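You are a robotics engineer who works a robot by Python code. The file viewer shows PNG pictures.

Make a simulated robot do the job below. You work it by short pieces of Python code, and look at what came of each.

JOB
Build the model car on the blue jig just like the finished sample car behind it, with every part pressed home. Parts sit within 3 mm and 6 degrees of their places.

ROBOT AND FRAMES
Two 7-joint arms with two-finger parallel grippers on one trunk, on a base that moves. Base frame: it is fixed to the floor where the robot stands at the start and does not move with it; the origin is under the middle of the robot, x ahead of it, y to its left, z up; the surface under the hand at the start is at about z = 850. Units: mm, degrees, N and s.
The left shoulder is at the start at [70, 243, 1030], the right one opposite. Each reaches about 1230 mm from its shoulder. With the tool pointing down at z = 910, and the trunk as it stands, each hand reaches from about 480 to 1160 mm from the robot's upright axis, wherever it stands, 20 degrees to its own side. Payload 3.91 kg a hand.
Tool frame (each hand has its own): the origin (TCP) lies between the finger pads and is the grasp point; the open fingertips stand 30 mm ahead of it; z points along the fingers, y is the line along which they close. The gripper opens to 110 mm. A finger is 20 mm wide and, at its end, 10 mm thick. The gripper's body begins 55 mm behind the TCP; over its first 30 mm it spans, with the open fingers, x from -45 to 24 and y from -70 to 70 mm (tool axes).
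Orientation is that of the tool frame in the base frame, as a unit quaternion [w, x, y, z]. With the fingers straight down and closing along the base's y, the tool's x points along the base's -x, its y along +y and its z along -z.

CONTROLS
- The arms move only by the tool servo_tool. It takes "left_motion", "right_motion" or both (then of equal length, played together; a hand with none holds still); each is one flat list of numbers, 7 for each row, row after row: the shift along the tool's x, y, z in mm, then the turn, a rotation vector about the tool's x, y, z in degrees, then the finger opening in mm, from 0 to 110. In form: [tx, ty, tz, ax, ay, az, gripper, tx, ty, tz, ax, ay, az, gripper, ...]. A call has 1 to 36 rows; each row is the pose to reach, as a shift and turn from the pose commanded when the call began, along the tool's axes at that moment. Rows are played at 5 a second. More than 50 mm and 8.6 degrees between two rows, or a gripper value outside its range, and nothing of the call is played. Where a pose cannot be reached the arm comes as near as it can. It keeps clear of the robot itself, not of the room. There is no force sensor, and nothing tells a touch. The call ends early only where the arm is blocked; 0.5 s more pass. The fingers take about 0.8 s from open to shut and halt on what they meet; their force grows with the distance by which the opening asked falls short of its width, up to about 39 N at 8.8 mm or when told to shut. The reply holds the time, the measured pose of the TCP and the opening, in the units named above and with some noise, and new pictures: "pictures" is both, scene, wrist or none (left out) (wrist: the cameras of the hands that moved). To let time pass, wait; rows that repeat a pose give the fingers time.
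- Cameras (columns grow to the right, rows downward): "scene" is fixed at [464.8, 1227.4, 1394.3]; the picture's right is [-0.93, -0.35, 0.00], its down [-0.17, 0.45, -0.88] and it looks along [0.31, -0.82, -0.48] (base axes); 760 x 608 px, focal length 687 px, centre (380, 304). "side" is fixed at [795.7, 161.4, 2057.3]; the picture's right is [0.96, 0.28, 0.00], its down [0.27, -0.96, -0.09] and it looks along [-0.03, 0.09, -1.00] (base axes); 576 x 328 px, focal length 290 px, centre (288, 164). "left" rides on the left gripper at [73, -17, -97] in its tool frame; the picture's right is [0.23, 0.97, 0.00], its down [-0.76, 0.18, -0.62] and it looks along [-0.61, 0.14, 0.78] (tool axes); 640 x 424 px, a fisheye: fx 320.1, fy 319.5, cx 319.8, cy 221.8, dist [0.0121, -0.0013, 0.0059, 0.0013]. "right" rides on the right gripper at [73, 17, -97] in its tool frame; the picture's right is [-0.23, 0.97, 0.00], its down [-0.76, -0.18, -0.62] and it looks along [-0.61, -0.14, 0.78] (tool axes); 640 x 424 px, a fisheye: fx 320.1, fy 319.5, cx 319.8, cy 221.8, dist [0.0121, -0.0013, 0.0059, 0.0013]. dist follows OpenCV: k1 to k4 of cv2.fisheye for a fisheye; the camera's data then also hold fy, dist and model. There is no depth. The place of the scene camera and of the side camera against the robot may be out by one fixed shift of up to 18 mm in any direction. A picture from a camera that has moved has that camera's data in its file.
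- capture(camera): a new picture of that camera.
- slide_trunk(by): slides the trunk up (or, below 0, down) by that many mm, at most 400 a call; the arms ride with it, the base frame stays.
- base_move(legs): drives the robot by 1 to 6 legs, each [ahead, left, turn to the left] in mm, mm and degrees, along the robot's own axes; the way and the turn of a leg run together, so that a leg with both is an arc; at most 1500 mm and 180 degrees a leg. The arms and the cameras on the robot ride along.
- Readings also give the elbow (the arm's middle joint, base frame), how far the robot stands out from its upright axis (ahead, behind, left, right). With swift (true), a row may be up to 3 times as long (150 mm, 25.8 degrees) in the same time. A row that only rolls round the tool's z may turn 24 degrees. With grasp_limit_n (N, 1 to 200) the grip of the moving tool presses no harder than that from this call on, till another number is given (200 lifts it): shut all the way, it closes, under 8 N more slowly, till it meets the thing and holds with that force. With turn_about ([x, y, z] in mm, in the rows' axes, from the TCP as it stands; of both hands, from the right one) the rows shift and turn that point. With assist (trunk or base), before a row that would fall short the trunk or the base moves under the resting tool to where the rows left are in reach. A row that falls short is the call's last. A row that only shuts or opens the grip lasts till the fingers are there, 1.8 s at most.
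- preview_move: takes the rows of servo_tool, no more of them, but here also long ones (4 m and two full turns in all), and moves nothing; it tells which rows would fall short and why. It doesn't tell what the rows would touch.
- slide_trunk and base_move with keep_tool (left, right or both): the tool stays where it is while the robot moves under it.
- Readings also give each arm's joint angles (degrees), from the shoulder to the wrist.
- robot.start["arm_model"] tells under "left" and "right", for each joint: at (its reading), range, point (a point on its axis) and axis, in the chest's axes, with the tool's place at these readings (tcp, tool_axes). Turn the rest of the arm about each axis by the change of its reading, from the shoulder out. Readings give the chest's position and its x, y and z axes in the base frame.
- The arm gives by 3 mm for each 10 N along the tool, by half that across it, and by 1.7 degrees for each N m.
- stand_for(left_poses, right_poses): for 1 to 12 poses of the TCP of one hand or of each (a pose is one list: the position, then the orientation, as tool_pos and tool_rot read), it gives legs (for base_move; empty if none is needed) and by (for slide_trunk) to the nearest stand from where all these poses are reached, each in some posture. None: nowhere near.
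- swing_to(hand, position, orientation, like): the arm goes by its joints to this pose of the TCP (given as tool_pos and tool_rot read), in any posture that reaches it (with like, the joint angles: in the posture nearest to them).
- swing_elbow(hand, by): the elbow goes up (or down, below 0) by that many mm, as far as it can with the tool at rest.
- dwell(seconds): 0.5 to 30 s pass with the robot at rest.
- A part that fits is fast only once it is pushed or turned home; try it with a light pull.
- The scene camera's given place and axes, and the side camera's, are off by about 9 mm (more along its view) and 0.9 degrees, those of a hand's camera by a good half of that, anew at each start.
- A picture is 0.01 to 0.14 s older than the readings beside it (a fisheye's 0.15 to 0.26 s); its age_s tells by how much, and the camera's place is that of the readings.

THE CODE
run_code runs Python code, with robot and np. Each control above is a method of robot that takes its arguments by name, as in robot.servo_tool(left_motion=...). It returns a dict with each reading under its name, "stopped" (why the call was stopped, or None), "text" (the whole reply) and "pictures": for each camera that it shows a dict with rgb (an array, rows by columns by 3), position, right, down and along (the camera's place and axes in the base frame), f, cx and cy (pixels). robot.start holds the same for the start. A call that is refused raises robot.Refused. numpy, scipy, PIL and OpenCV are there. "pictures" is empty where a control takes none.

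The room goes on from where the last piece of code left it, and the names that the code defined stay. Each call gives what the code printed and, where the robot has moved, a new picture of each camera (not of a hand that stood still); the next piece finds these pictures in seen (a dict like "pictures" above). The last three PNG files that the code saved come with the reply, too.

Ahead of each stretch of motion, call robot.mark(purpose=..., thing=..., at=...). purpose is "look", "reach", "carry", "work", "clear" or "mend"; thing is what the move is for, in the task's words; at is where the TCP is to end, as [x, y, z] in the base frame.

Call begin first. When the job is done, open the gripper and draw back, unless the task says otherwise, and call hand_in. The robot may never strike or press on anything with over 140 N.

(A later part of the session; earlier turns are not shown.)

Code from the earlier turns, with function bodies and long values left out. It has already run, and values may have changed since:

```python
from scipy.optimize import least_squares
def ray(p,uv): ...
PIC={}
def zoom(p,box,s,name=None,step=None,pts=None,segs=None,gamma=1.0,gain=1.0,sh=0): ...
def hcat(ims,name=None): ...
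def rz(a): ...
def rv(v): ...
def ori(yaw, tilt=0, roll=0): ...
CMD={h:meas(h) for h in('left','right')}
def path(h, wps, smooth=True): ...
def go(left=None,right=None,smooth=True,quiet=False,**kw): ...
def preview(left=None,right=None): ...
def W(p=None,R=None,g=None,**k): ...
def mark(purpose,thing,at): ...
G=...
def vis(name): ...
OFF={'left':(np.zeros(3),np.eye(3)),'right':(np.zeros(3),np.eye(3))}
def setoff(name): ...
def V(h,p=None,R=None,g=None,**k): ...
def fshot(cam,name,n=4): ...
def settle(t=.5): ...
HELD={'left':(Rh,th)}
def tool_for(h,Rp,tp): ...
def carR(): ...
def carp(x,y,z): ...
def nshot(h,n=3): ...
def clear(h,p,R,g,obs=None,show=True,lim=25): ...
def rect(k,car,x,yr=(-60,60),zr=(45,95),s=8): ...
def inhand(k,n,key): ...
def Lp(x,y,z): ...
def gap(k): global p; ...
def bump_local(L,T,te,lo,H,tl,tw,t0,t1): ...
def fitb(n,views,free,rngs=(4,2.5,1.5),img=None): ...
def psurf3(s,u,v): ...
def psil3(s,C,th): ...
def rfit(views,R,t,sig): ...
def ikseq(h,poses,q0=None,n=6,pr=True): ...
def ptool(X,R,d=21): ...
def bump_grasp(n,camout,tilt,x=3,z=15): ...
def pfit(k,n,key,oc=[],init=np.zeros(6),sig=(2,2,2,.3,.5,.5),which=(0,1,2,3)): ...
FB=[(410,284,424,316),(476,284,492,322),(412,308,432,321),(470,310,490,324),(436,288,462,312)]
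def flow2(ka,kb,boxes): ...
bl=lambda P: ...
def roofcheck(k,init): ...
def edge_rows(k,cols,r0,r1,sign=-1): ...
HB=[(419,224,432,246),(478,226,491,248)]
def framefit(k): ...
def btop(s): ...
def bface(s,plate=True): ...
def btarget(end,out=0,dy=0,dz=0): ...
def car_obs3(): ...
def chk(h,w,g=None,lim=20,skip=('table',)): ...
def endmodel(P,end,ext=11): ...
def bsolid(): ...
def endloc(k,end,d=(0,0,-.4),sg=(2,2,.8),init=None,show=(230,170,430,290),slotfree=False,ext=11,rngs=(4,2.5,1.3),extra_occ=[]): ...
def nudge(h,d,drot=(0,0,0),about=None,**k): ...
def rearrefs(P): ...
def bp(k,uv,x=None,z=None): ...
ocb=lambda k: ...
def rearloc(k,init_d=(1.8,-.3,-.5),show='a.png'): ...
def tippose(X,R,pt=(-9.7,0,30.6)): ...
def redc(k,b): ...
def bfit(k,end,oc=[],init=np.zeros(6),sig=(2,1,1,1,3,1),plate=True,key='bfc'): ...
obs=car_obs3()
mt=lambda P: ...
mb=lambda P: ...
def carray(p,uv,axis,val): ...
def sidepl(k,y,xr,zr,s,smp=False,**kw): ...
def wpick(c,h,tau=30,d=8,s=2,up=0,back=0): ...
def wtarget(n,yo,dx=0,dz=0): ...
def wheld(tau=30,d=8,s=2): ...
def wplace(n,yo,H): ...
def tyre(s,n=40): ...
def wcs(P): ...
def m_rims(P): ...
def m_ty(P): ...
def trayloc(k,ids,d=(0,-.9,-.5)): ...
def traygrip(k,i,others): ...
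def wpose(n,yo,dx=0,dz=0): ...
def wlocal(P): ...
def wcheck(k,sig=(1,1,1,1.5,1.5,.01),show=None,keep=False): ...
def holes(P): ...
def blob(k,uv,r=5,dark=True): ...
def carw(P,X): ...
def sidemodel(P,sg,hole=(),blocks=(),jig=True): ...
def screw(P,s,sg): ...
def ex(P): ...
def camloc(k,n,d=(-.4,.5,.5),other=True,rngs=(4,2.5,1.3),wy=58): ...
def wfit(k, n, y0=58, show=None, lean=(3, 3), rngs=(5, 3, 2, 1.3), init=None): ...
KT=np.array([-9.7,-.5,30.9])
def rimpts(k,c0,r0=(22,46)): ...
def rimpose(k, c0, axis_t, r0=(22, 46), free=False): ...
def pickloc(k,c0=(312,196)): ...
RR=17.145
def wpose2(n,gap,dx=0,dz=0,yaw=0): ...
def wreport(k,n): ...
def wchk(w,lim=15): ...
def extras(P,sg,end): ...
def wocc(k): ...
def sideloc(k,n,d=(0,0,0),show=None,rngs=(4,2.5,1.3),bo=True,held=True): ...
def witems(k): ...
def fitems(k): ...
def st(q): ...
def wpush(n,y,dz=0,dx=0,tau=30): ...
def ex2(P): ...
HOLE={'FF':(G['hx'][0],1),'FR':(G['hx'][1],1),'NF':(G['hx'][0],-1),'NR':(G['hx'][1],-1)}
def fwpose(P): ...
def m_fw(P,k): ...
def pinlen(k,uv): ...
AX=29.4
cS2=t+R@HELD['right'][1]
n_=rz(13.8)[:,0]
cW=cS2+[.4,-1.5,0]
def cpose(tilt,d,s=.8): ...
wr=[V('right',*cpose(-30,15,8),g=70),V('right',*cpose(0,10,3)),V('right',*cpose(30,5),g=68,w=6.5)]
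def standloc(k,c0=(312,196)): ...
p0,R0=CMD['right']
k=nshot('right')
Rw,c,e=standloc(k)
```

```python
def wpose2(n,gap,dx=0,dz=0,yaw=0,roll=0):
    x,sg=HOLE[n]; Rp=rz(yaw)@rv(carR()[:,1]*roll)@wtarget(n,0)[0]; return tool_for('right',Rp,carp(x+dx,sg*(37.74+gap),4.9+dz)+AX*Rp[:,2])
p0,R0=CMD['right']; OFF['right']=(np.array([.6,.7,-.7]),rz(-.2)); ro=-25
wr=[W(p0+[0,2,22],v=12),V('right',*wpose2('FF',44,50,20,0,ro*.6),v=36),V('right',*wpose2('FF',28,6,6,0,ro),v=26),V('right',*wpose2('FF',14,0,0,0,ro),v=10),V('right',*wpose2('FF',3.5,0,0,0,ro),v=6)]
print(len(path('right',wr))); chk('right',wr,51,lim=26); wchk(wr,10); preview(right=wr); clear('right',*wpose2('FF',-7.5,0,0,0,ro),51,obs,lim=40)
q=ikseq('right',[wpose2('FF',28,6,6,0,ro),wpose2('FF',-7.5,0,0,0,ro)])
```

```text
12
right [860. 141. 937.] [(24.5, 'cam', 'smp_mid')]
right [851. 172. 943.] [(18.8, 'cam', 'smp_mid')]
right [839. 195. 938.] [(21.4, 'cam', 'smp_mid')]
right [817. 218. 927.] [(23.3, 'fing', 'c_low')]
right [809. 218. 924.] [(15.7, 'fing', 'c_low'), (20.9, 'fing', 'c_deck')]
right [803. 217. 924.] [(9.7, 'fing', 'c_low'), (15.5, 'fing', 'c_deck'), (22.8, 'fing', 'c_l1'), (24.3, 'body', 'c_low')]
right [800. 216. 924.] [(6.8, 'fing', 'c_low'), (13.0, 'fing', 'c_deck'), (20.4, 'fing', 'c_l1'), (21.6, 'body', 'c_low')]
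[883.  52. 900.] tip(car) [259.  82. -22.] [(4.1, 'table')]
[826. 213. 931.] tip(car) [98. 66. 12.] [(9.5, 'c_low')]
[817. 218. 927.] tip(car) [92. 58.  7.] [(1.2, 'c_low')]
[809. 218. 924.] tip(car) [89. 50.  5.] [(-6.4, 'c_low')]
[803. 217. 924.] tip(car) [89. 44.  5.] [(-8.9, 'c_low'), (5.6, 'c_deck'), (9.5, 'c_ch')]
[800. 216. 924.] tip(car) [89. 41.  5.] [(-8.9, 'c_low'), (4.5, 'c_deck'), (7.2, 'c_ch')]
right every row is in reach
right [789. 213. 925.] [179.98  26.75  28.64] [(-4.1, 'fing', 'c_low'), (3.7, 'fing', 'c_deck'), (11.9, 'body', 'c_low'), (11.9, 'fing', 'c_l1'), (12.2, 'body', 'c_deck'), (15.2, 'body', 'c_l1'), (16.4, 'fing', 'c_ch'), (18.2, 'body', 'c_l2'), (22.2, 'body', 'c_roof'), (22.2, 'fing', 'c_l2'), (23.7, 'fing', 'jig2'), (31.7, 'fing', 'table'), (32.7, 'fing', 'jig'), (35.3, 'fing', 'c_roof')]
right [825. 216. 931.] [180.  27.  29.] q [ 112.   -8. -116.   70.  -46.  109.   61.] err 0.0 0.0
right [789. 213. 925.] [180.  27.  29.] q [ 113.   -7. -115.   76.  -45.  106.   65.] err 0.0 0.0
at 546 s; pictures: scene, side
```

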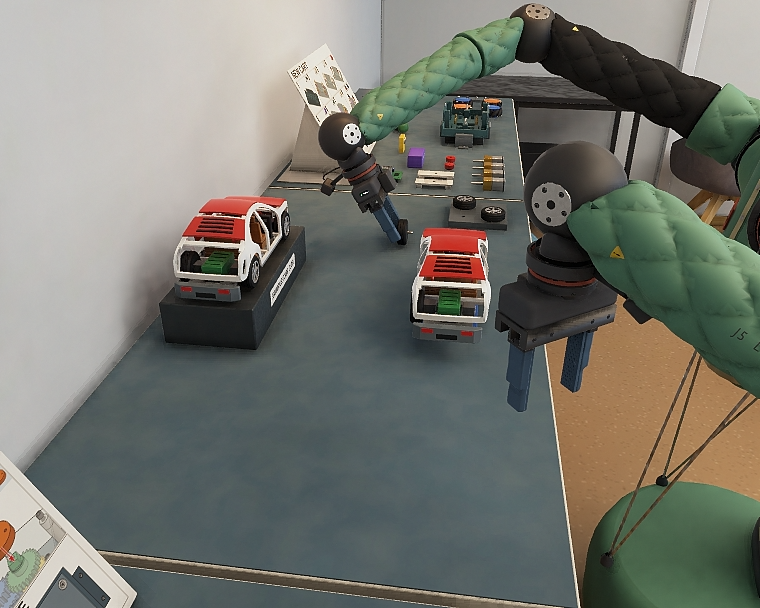

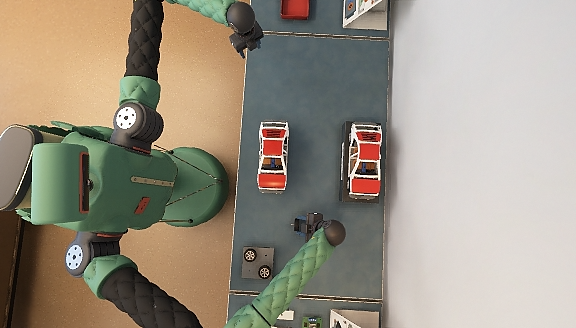

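```python
wr=[W(p0+[0,2,20],v=12),V('right',*wpose2('FF',33,62,12,0,ro*.55),v=36),V('right',*wpose2('FF',27,8,3,0,ro),v=24),V('right',*wpose2('FF',14,0,0,0,ro),v=10),V('right',*wpose2('FF',3.5,0,0,0,ro),v=6)]
chk('right',wr[:3],51,lim=28); wchk(wr[:3],9)
mark('mend','wheel',wpose2('FF',3.5,0,0,0,ro)[0])
go(right=wr); settle()
k=nshot('right',4); print(k); c=rimpose(k,(312,196),HELD['right'][0][:,2],free=True)
e=sideloc(k,'FF',d=(-1.2,-.6,.5),show=(20,60,440,310)); st(k)
fshot('scene','scene91',8)
```

```text
right [843. 162. 936.] [(24.7, 'cam', 'smp_mid')]
right [836. 183. 933.] [(26.2, 'cam', 'smp_mid')]
[883.  52. 899.] tip(car) [259.  82. -22.] [(3.7, 'table')]
[825. 214. 927.] tip(car) [97. 65.  8.] [(8.2, 'c_low')]
right [798.6 214.8 925.5] [179.97  26.83  28.57] w 49.1 | err [-1.36 -1.43  1.19] [0.07 0.08 0.16] | q [ 117.   -9. -120.   76.  -41.  103.   62.]
right313
rim rms 0.09 centre [-4.   -0.43 27.34] lean [ 0.37 -0.16]
right313:127/0.38
   v_right313 [ 5.02  0.16 -0.72  0.03 -0.04  0.23] +- [0.47 0.32 0.31 0.09 0.09 0.14]
   bo1 [ 0.07  0.07 -0.03] +- [0.42 0.5  0.32]
vis right313 [799.91 216.57 924.74] [179.91  26.74  28.6 ] cmd-vis [ 0.04 -0.33 -0.43] [-0.04  0.01 -0.12] read-vis [-1.01 -1.97  0.86] [0.03 0.09 0.04]
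face y 71.42 | tip gap 4.28 dx -0.95 dz -0.28 | axis lean x 0.08 z 0.02 deg
right313 [81.12 87.08 25.3 ] [79.45 88.53 24.45] [79.79 88.5  24.01] [-0.07  0.08  0.16]
at 549 s; pictures: scene, right, side, a.png
```

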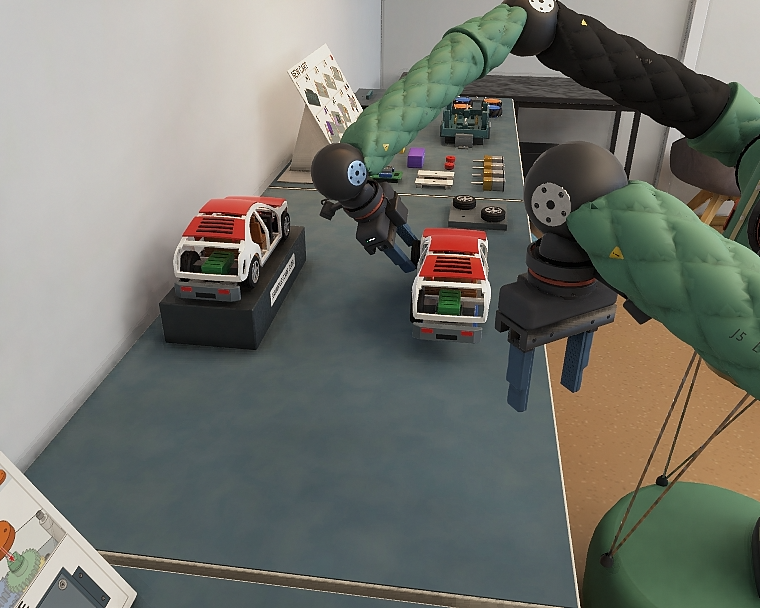

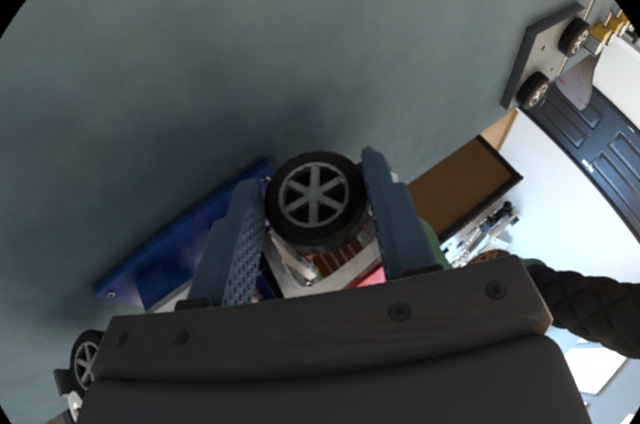

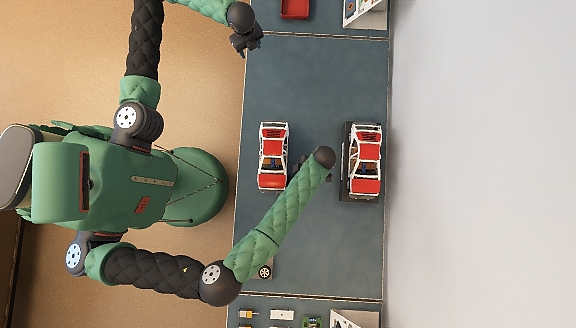

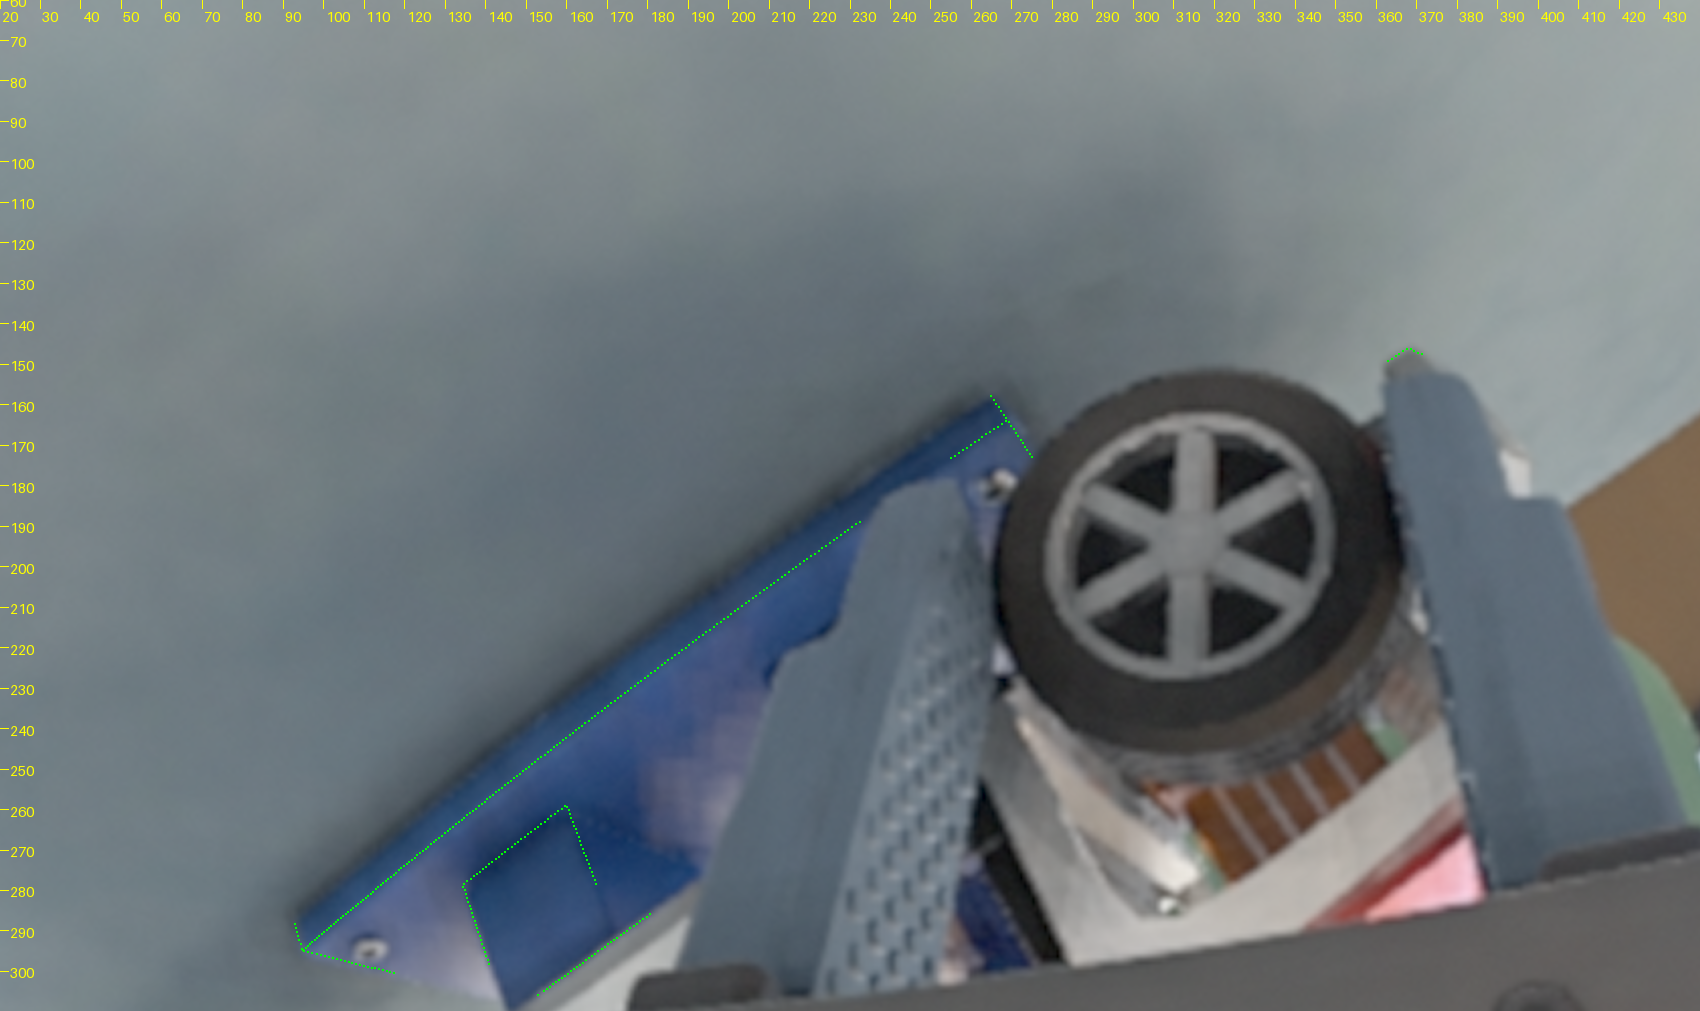

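```python
mark('work','wheel',wpose2('FF',-7.5,0,0,0,ro)[0])
go(right=[nudge('right',[.55,-2.5,-.1],v=2.7),nudge('right',[.55,-7.5,-.1],v=1.8)],smooth=False); settle()
k=nshot('right',4); print(k); e=sideloc(k,'FF',d=(-1,-1.5,.7),rngs=(3,2,1.3)); c=rimpose(k,(312,196),HELD['right'][0][:,2],free=True); st(k)
fshot('scene','scene92',8); flow2('scene91','scene92',FB[:4]+HB[1:]+[(440,226,470,240)])
```

```text
right [792.2 212.8 926.2] [179.97  26.83  28.57] w 49.1 | err [-0.6  -1.11  2.  ] [0.07 0.08 0.16] | q [ 118.   -8. -120.   78.  -40.  102.   62.]
right314
right314:158/0.38
   v_right314 [ 5.34  1.24 -1.64  0.02 -0.02  0.27] +- [0.45 0.34 0.29 0.08 0.09 0.13]
   bo1 [-0.4   0.   -0.11] +- [0.4  0.48 0.31]
vis right314 [794.13 214.05 925.19] [-179.93   26.72   28.52] cmd-vis [-1.33 -0.14 -0.98] [-0.1   0.03 -0.25] read-vis [-1.93 -1.15  1.01] [-0.04  0.12 -0.09]
face y 65.24 | tip gap -1.90 dx 0.20 dz 0.12 | axis lean x -0.05 z 0.06 deg
rim rms 0.09 centre [-3.86 -0.4  27.15] lean [ 0.31 -0.31]
right314 [81.17 80.17 25.91] [80.52 82.32 24.89] [80.34 81.   23.91] [-0.07  0.08  0.16]
(410, 284) [-0.   -0.02] 1.0
(476, 284) [ 0.01 -0.01] 1.0
(412, 308) [-0.01 -0.02] 1.0
(470, 310) [-0.01  0.01] 0.999
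(478, 226) [ 0.02 -0.06] 1.0
(440, 226) [-0.   -0.01] 1.0
at 550 s; pictures: scene, right, side
```

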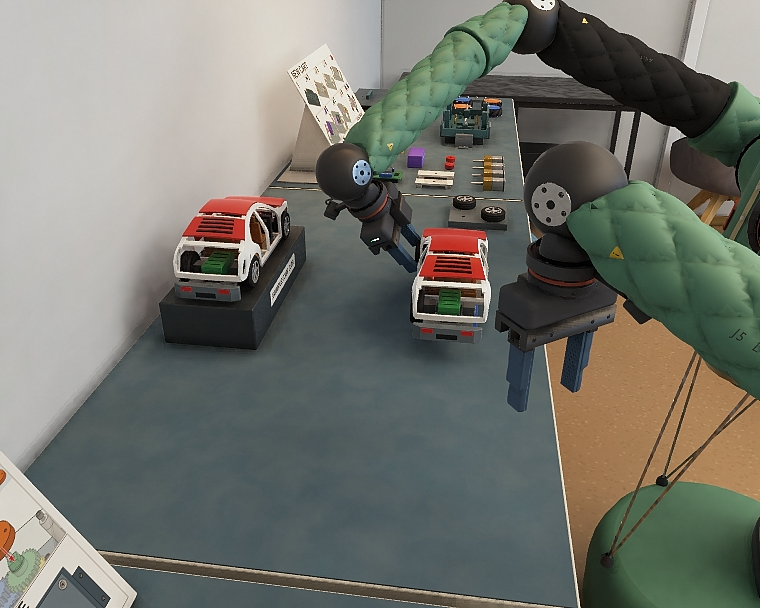

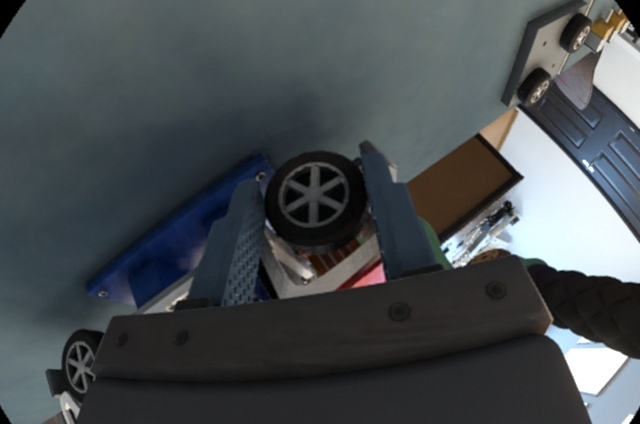

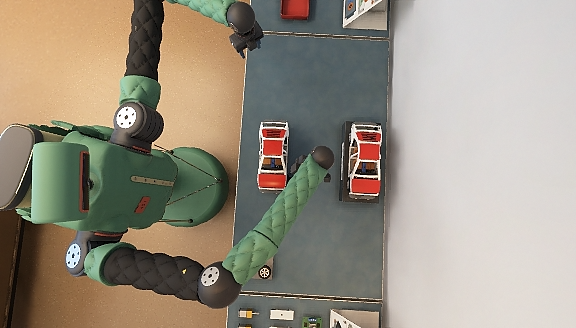

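```python
go(right=[nudge('right',[-.3,-3,-.2],v=1.6)],smooth=False); settle()
k=nshot('right',4); print(k); e=sideloc(k,'FF',d=(-1,-1.5,.7),rngs=(3,2,1.3)); c=rimpose(k,(312,196),HELD['right'][0][:,2],free=True); st(k)
```

```text
right [790.  212.9 925.7] [-179.88   26.75   28.53] w 49.1 | err [ 0.18 -0.59  1.7 ] [0.1 0.  0.3] | q [ 118.   -8. -120.   78.  -40.  102.   63.]
right315
right315:155/0.33
   v_right315 [ 5.75 -0.25 -0.58 -0.02 -0.02  0.14] +- [0.47 0.39 0.3  0.08 0.09 0.13]
   bo1 [-0.12 -0.01 -0.03] +- [0.44 0.48 0.32]
vis right315 [791.65 213.15 925.5 ] [-179.9    26.69   28.54] cmd-vis [-1.83  0.33 -1.5 ] [-0.09  0.06 -0.28] read-vis [-1.65 -0.25  0.2 ] [0.01 0.06 0.01]
face y 62.63 | tip gap -4.51 dx 0.51 dz 0.42 | axis lean x -0.08 z 0.08 deg
rim rms 0.09 centre [-3.99 -0.44 27.35] lean [ 0.35 -0.08]
right315 [80.65 78.03 25.41] [80.8  79.7  25.21] [80.04 78.   23.71] [0.02 0.1  0.3 ]
at 552 s; pictures: scene, right, side
```

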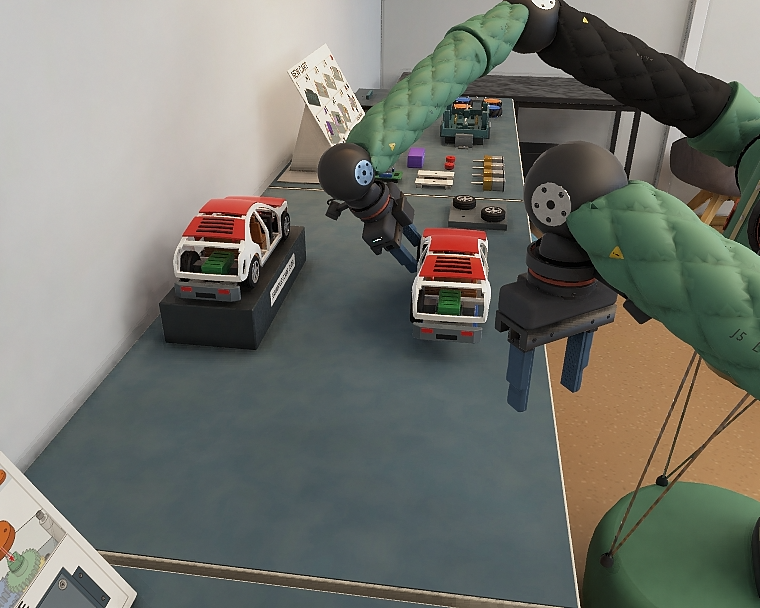

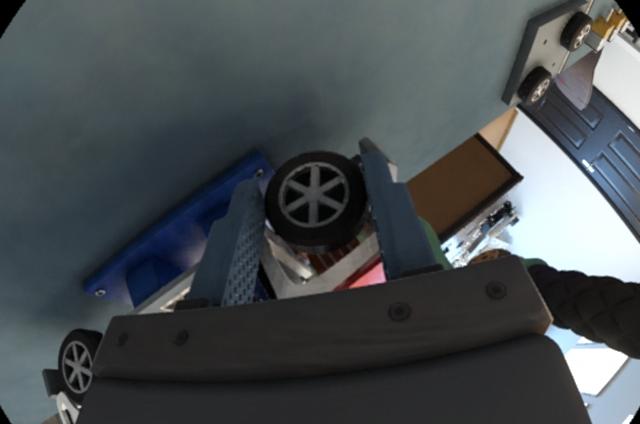

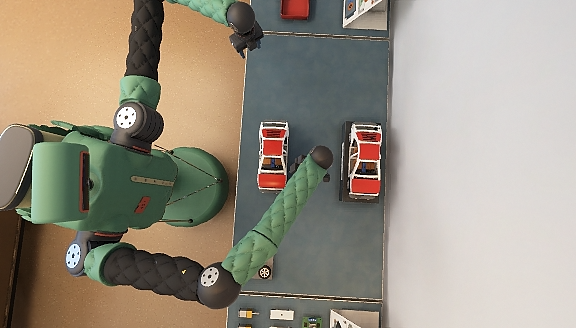

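```python
go(right=[nudge('right',[.4,-3,.6],v=1.6)],smooth=False); settle()
k=nshot('right',4); print(k); e=sideloc(k,'FF',d=(-1.3,-1,.5),rngs=(3,2,1.3)); c=rimpose(k,(312,196),HELD['right'][0][:,2],free=True); st(k)
fshot('scene','scene93',8); flow2('scene91','scene93',FB[:4]+HB[1:]+[(440,226,470,240)])
hcat([zoom(PIC[k],(240,135,420,290),5,gamma=.6),zoom(PIC['scene93'],(392,232,437,277),17.2,gamma=.5)],'a.png')
```

```text
right [786.9 210.6 925.1] [179.94  26.6   28.46] w 49.1 | err [-0.1  -1.78  0.5 ] [ 0.16 -0.15  0.08] | q [ 118.   -8. -120.   79.  -40.  102.   63.]
right316
right316:162/0.30
   v_right316 [ 5.4  -0.48 -0.67  0.02  0.    0.21] +- [0.42 0.34 0.28 0.08 0.09 0.13]
   bo1 [-0.27 -0.06 -0.03] +- [0.38 0.47 0.31]
vis right316 [789.32 212.11 925.55] [-180.     26.54   28.43] cmd-vis [-2.32  0.28 -0.95] [-0.19  0.21 -0.13] read-vis [-2.52 -1.61 -0.45] [-0.05  0.03 -0.16]
face y 60.15 | tip gap -6.99 dx 0.83 dz 0.33 | axis lean x 0.07 z 0.25 deg
rim rms 0.09 centre [-3.8  -0.41 27.05] lean [ 0.22 -0.36]
right316 [82.22 74.35 24.81] [81.26 77.18 25.26] [80.44 75.   24.31] [ 0.21  0.09 -0.03]
(410, 284) [-0.07 -0.06] 0.998
(476, 284) [-0.06  0.02] 0.999
(412, 308) [ 0.   -0.01] 0.999
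(470, 310) [-0.05  0.  ] 0.998
(478, 226) [ 0.04 -0.09] 0.998
(440, 226) [0.13 0.01] 0.997
at 553 s; pictures: scene, side, a.png
```

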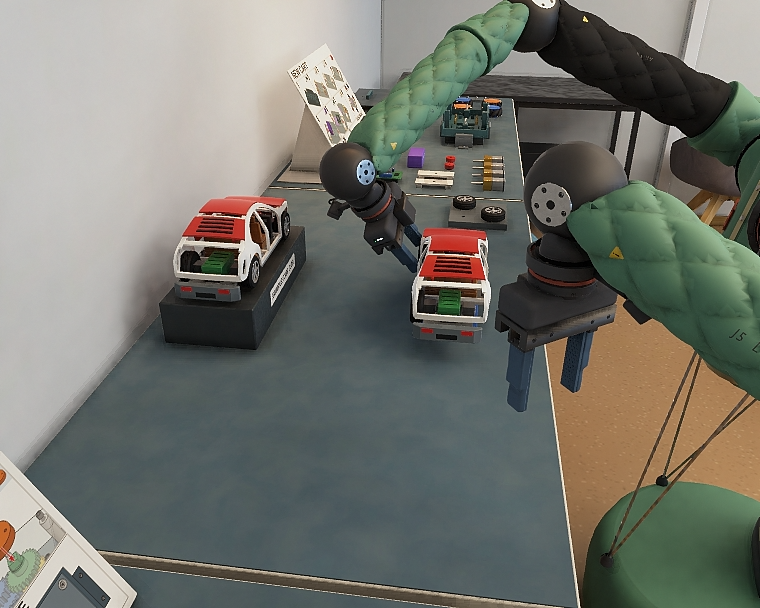

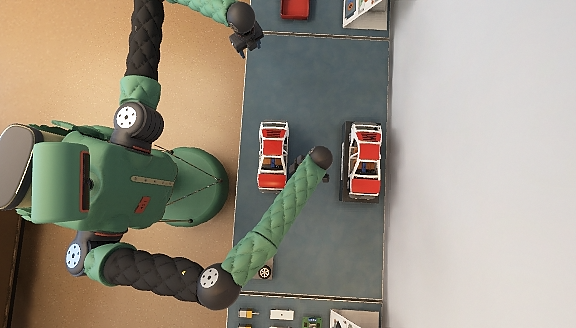

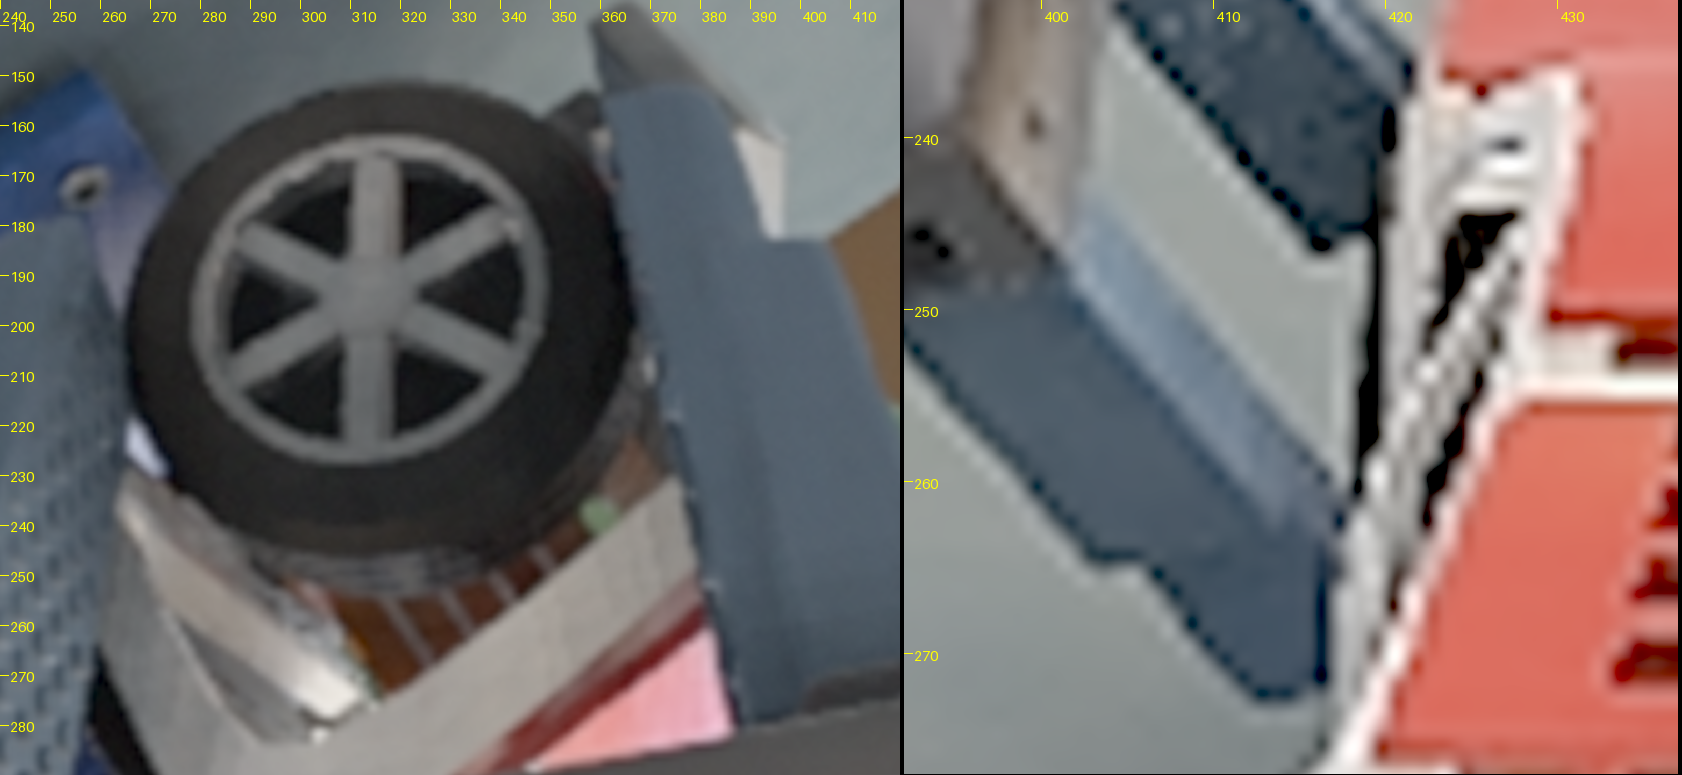

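```python
mark('clear','wheel',wpush('FF',70)[0])
go(right=[W(g=57,n=1),W(g=57,n=4)],smooth=False,grasp_limit_n=5); settle()
k=nshot('right',3); sideloc(k,'FF',d=(-1.8,-1,0),held=False); wfit(k,'FF',60,lean=(8,8))
fshot('scene','scene94',8); flow2('scene91','scene94',FB[:4]+HB[1:]+[(440,226,470,240)])
hcat([zoom(PIC[k],(240,135,420,290),5,gamma=.6),zoom(PIC['scene94'],(392,232,437,277),17.2,gamma=.5)],'a.png')
```

```text
right [786.9 211.1 925.7] [179.25  26.18  28.7 ] w 57.3 | err [-0.1  -1.28  1.1 ] [-0.06 -0.57 -0.49] | q [ 118.   -8. -120.   79.  -40.  102.   64.]
right317:142/0.30
   v_right317 [ 5.27 -0.55 -2.1   0.01 -0.02  0.22] +- [0.43 0.32 0.29 0.08 0.09 0.13]
   bo1 [-0.62 -0.14 -0.06] +- [0.39 0.47 0.31]
vis right317 [789.79 211.83 925.33] [179.45  26.13  28.72] cmd-vis [-2.79  0.56 -0.73] [0.08 0.62 0.29] read-vis [-2.99 -0.83  0.47] [ 0.02  0.05 -0.21]
corner dx 1.26 y 53.89 dz -0.12
right317:58/0.34
   wf [56.98  4.67  8.55 -0.01  0.03] +- [0.3  0.44 0.34 0.2  0.18]
(410, 284) [-1.93 -0.63] 0.988
(476, 284) [-1.82  0.02] 0.986
(412, 308) [-1.85 -0.74] 0.985
(470, 310) [-1.83 -0.04] 0.966
(478, 226) [ 0.56 -0.07] 0.977
(440, 226) [-0.81 -0.33] 0.985
at 555 s; pictures: scene, right, side, a.png
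```

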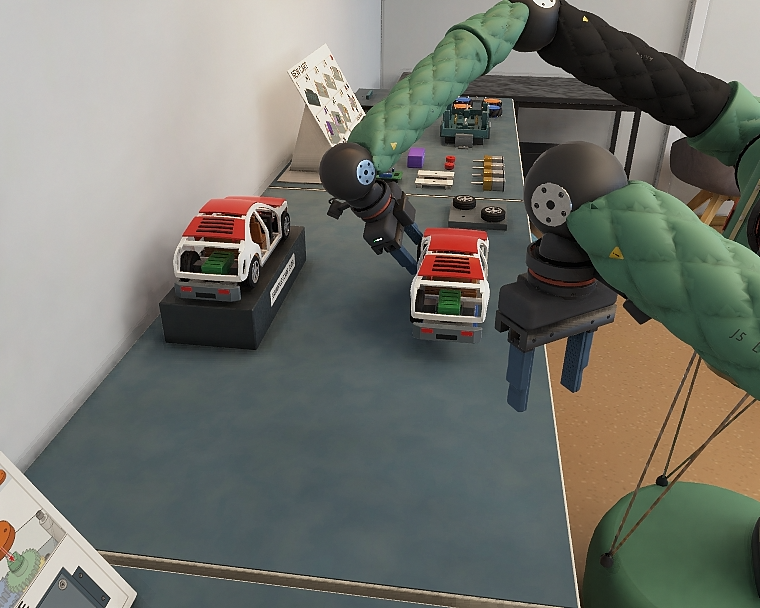

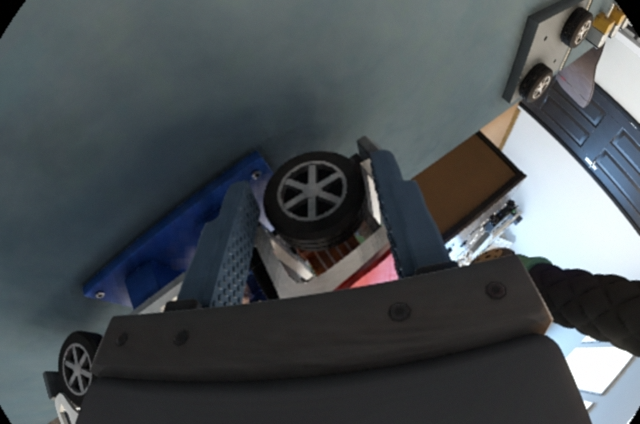

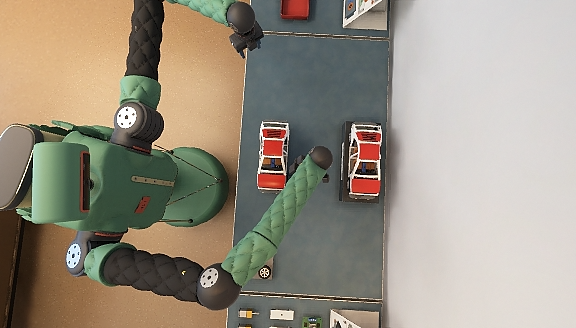

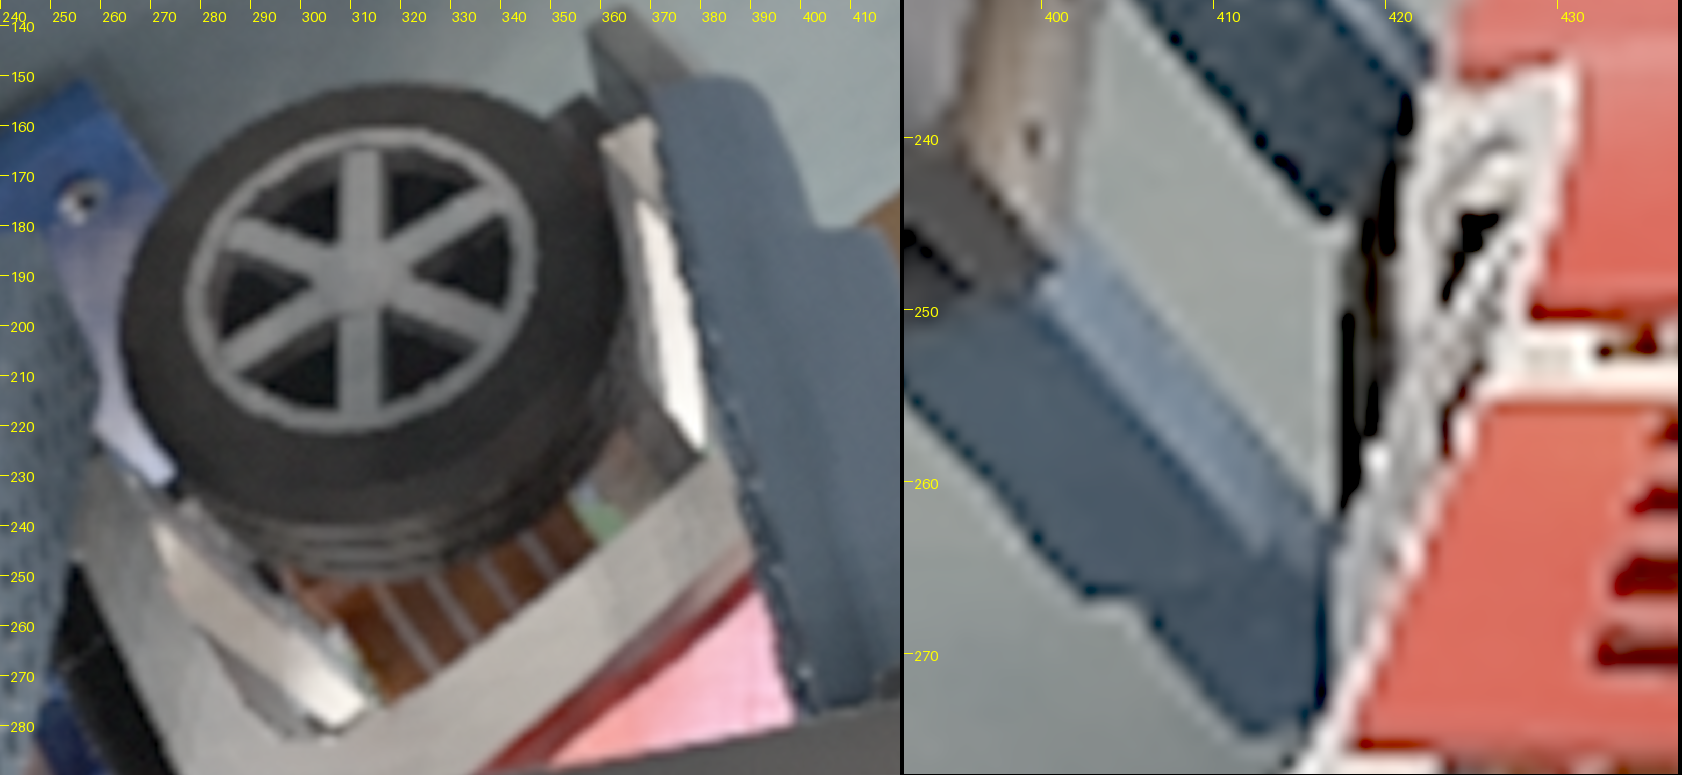

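```python
OFF['right']=(np.array([.3,.3,-.6]),rz(-.15))
go(right=[nudge('right',[-.5,15,0],v=5),V('right',*wpush('FF',72,dz=-4.2),v=7,w=6)],smooth=False); settle()
ko=nshot('right',3); sideloc(ko,'FF',d=(-1.8,-1,.6),held=False); st(ko)
c=rimpose(ko,(322,200),vis(ko)[1].T@carR()@[0,np.cos(.16),-np.sin(.16)],free=True); t,R=vis(ko); print('centre(car)',(t+R@c-G['car'][:3])@carR())
wfit(ko,'FF',60,lean=(10,10),show=(230,130,420,290),init=[59,0,9,0,0])
```

```text
right [808.4 208.6 924.2] [-166.2    30.     -0.01] w 57.2 | err [-1.37 -0.06  1.9 ] [0.01 0.01 0.14] | q [ 112.    1. -113.   81.  -38.   90.   53.]
right318:193/0.38
   v_right318 [ 2.83  0.76 -2.84 -0.03 -0.06  0.26] +- [0.41 0.29 0.26 0.08 0.09 0.13]
   bo1 [0. 0. 0.] +- [0.6 0.6 0.4]
vis right318 [809.34 209.07 922.91] [-166.14   29.86    0.04] cmd-vis [ 0.44 -0.41 -0.61] [ 0.    0.15 -0.23] read-vis [-0.84 -0.77  1.39] [ 0.09  0.16 -0.23]
corner dx -0.67 y 72.09 dz -4.25
right318 [89.53 94.9  24.  ] [88.98 95.9  22.61] [89.48 96.22 22.  ] [0.01 0.09 0.  ]
rim rms 0.69 centre [-18.9    1.3   33.53] lean [-2.37 47.09]
centre(car) [90.33 62.81  2.95]
right318:50/0.32
   wf [58.35  2.2  10.48  0.01 -0.04] +- [0.32 0.63 0.42 0.2  0.18]
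at 558 s; pictures: scene, right, side, a.png
```

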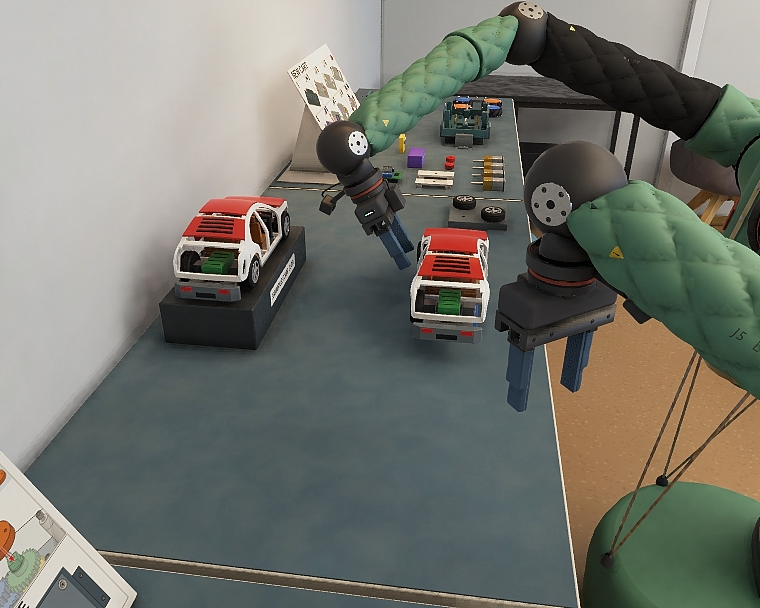

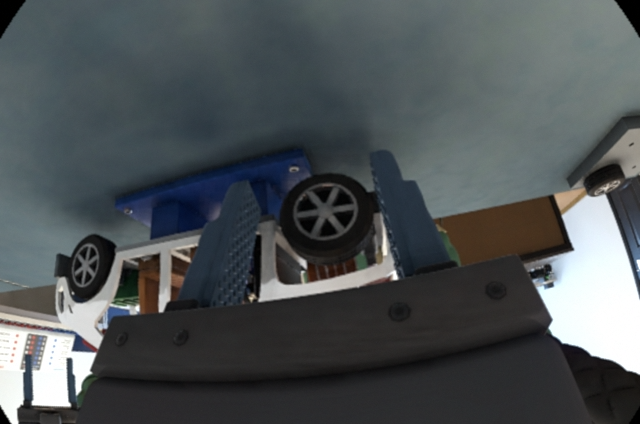

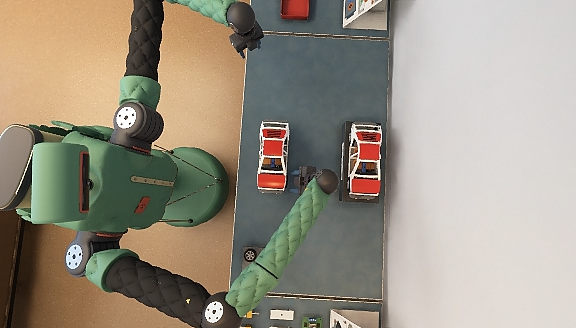

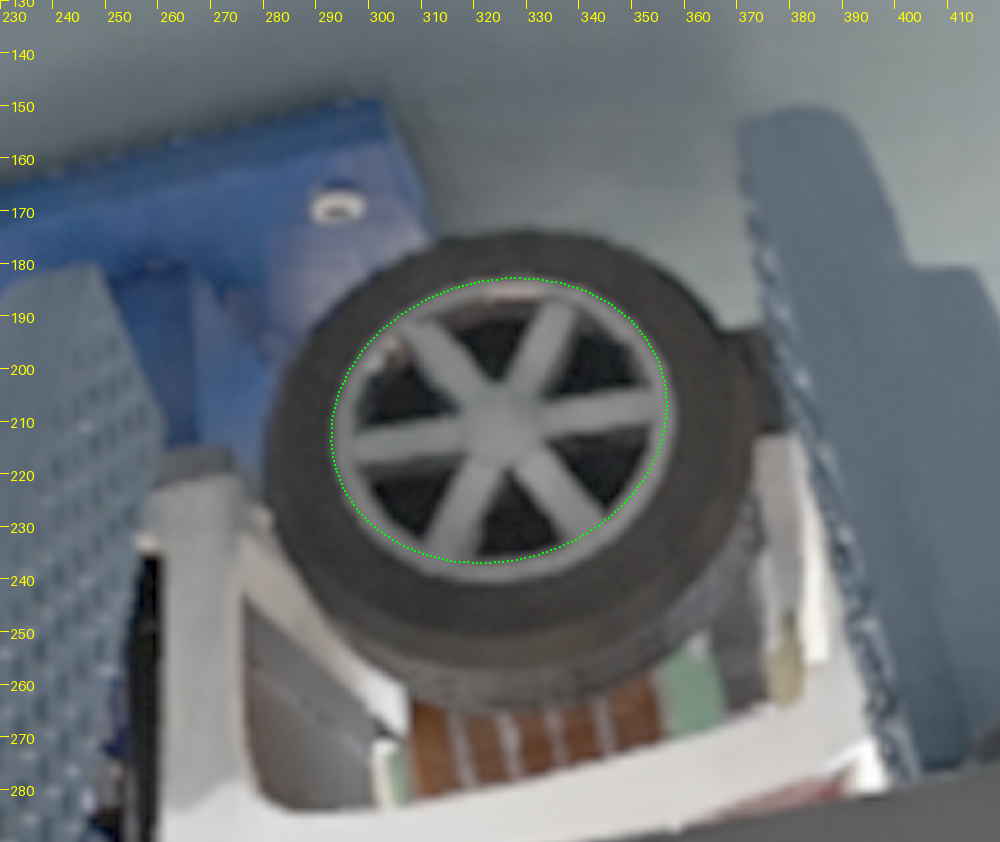

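```python
def hang(k,n,c0,r0=(22,40)):
    p=PIC[k]; pts=rimpts(k,c0,r0); D=ray(p,pts); o=p['position']; Rt,tt=wtarget(n,0)
    def pose(x): R=Rt@rv(np.array([x[3],x[4],0])); return R[:,2],tt+Rt@x[:3]
    def f(x):
        nn,c=pose(x); X=o+D*(((c-o)@nn)/(D@nn))[:,None]; return np.r_[(np.linalg.norm(X-c,axis=1)-RR)/.15,x[3:]/15]
    s=least_squares(f,[0,0,58,0,3],loss='soft_l1'); x=s.x; nn,c=pose(x); c=(c-G['car'][:3])@carR(); nn=nn@carR(); sg=HOLE[n][1]
    m=c-nn*(sg*c[1]-37.74)/(sg*nn[1])
    print('rms %.2f face: dx %.2f y %.2f dz %.2f  lean x %.1f z %.1f | at mouth dx %.2f dz %.2f'%(np.median(abs(s.fun[:-2]))*.22,c[0]-HOLE[n][0],sg*c[1],c[2]-4.9,*np.degrees(nn[[0,2]]),m[0]-HOLE[n][0],m[2]-4.9)); return c
hang(ko,'FF',(325,211)); hang('right317','FF',(312,191)); hang('right289','FR',(322,200)); hang('right293','FR',(325,203))
```

```text
rms 0.14 face: dx 1.39 y 59.25 dz -2.89  lean x 3.2 z -5.2 | at mouth dx 0.20 dz -0.92
rms 0.09 face: dx 1.84 y 60.19 dz -2.40  lean x 3.7 z -5.2 | at mouth dx 0.37 dz -0.35
rms 0.12 face: dx -0.63 y 60.54 dz -1.43  lean x -1.4 z -4.5 | at mouth dx -0.08 dz 0.37
rms 0.13 face: dx -0.24 y 55.89 dz 0.03  lean x 0.6 z -0.6 | at mouth dx -0.43 dz 0.23
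at 558 s; pictures: none, as the robot has not moved
```

```python
setoff(ko)
mark('reach','wheel',wpush('FF',64)[0])
go(right=[W(g=0,n=1)],smooth=False,grasp_limit_n=200,quiet=True)
fshot('scene','scene95',8)
mark('work','wheel',wpush('FF',57)[0])
go(right=[V('right',*wpush('FF',63,dz=-2.4,dx=1.2),v=5),V('right',*wpush('FF',59,dz=-.4,dx=.2),v=2.2),V('right',*wpush('FF',55.3,dz=-.2),v=2)],smooth=False); settle()
k=nshot('right'); sideloc(k,'FF',d=(-1.5,-1,.6),held=False); st(k)
fshot('scene','scene96',8); flow2('scene95','scene96',FB+[(425,325,475,342)])
hcat([zoom(PIC[s],(392,232,437,277),15,gamma=.5) for s in('scene95','scene96')],'a.png')
```

```text
vis right318 [809.34 209.07 922.91] [-166.14   29.86    0.04] cmd-vis [ 0.44 -0.41 -0.61] [ 0.    0.15 -0.23] read-vis [-0.84 -0.77  1.39] [ 0.09  0.16 -0.23]
right [794.8 203.2 927.1] [-166.46   29.9     0.07] w 0.2 | err [ 1.11 -0.77  0.82] [-0.04 -0.26  0.01] | q [ 113.    2. -113.   83.  -38.   89.   54.]
right319:260/0.31
   v_right319 [ 3.12 -0.63 -2.46 -0.02 -0.08  0.13] +- [0.4  0.23 0.23 0.07 0.08 0.12]
   bo1 [0.52 0.09 0.  ] +- [0.27 0.48 0.29]
vis right319 [794.95 203.89 926.08] [-166.33   29.93    0.09] cmd-vis [-1.26  0.07  0.21] [ 0.06  0.23 -0.15] read-vis [-0.15 -0.79  1.02] [ 0.02 -0.03 -0.14]
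corner dx 0.87 y 56.86 dz -1.05
right319 [91.31 80.36 26.8 ] [90.58 80.7  25.78] [90.2  79.49 25.99] [ 0.24 -0.1   0.01]
(410, 284) [ 0.02 -0.01] 1.0
(476, 284) [0.01 0.01] 1.0
(412, 308) [ 0.01 -0.01] 1.0
(470, 310) [-0.01  0.05] 0.998
(436, 288) [-0.04  0.01] 0.992
(425, 325) [-0.03 -0.  ] 1.0
at 561 s; pictures: scene, right, side, a.png
```

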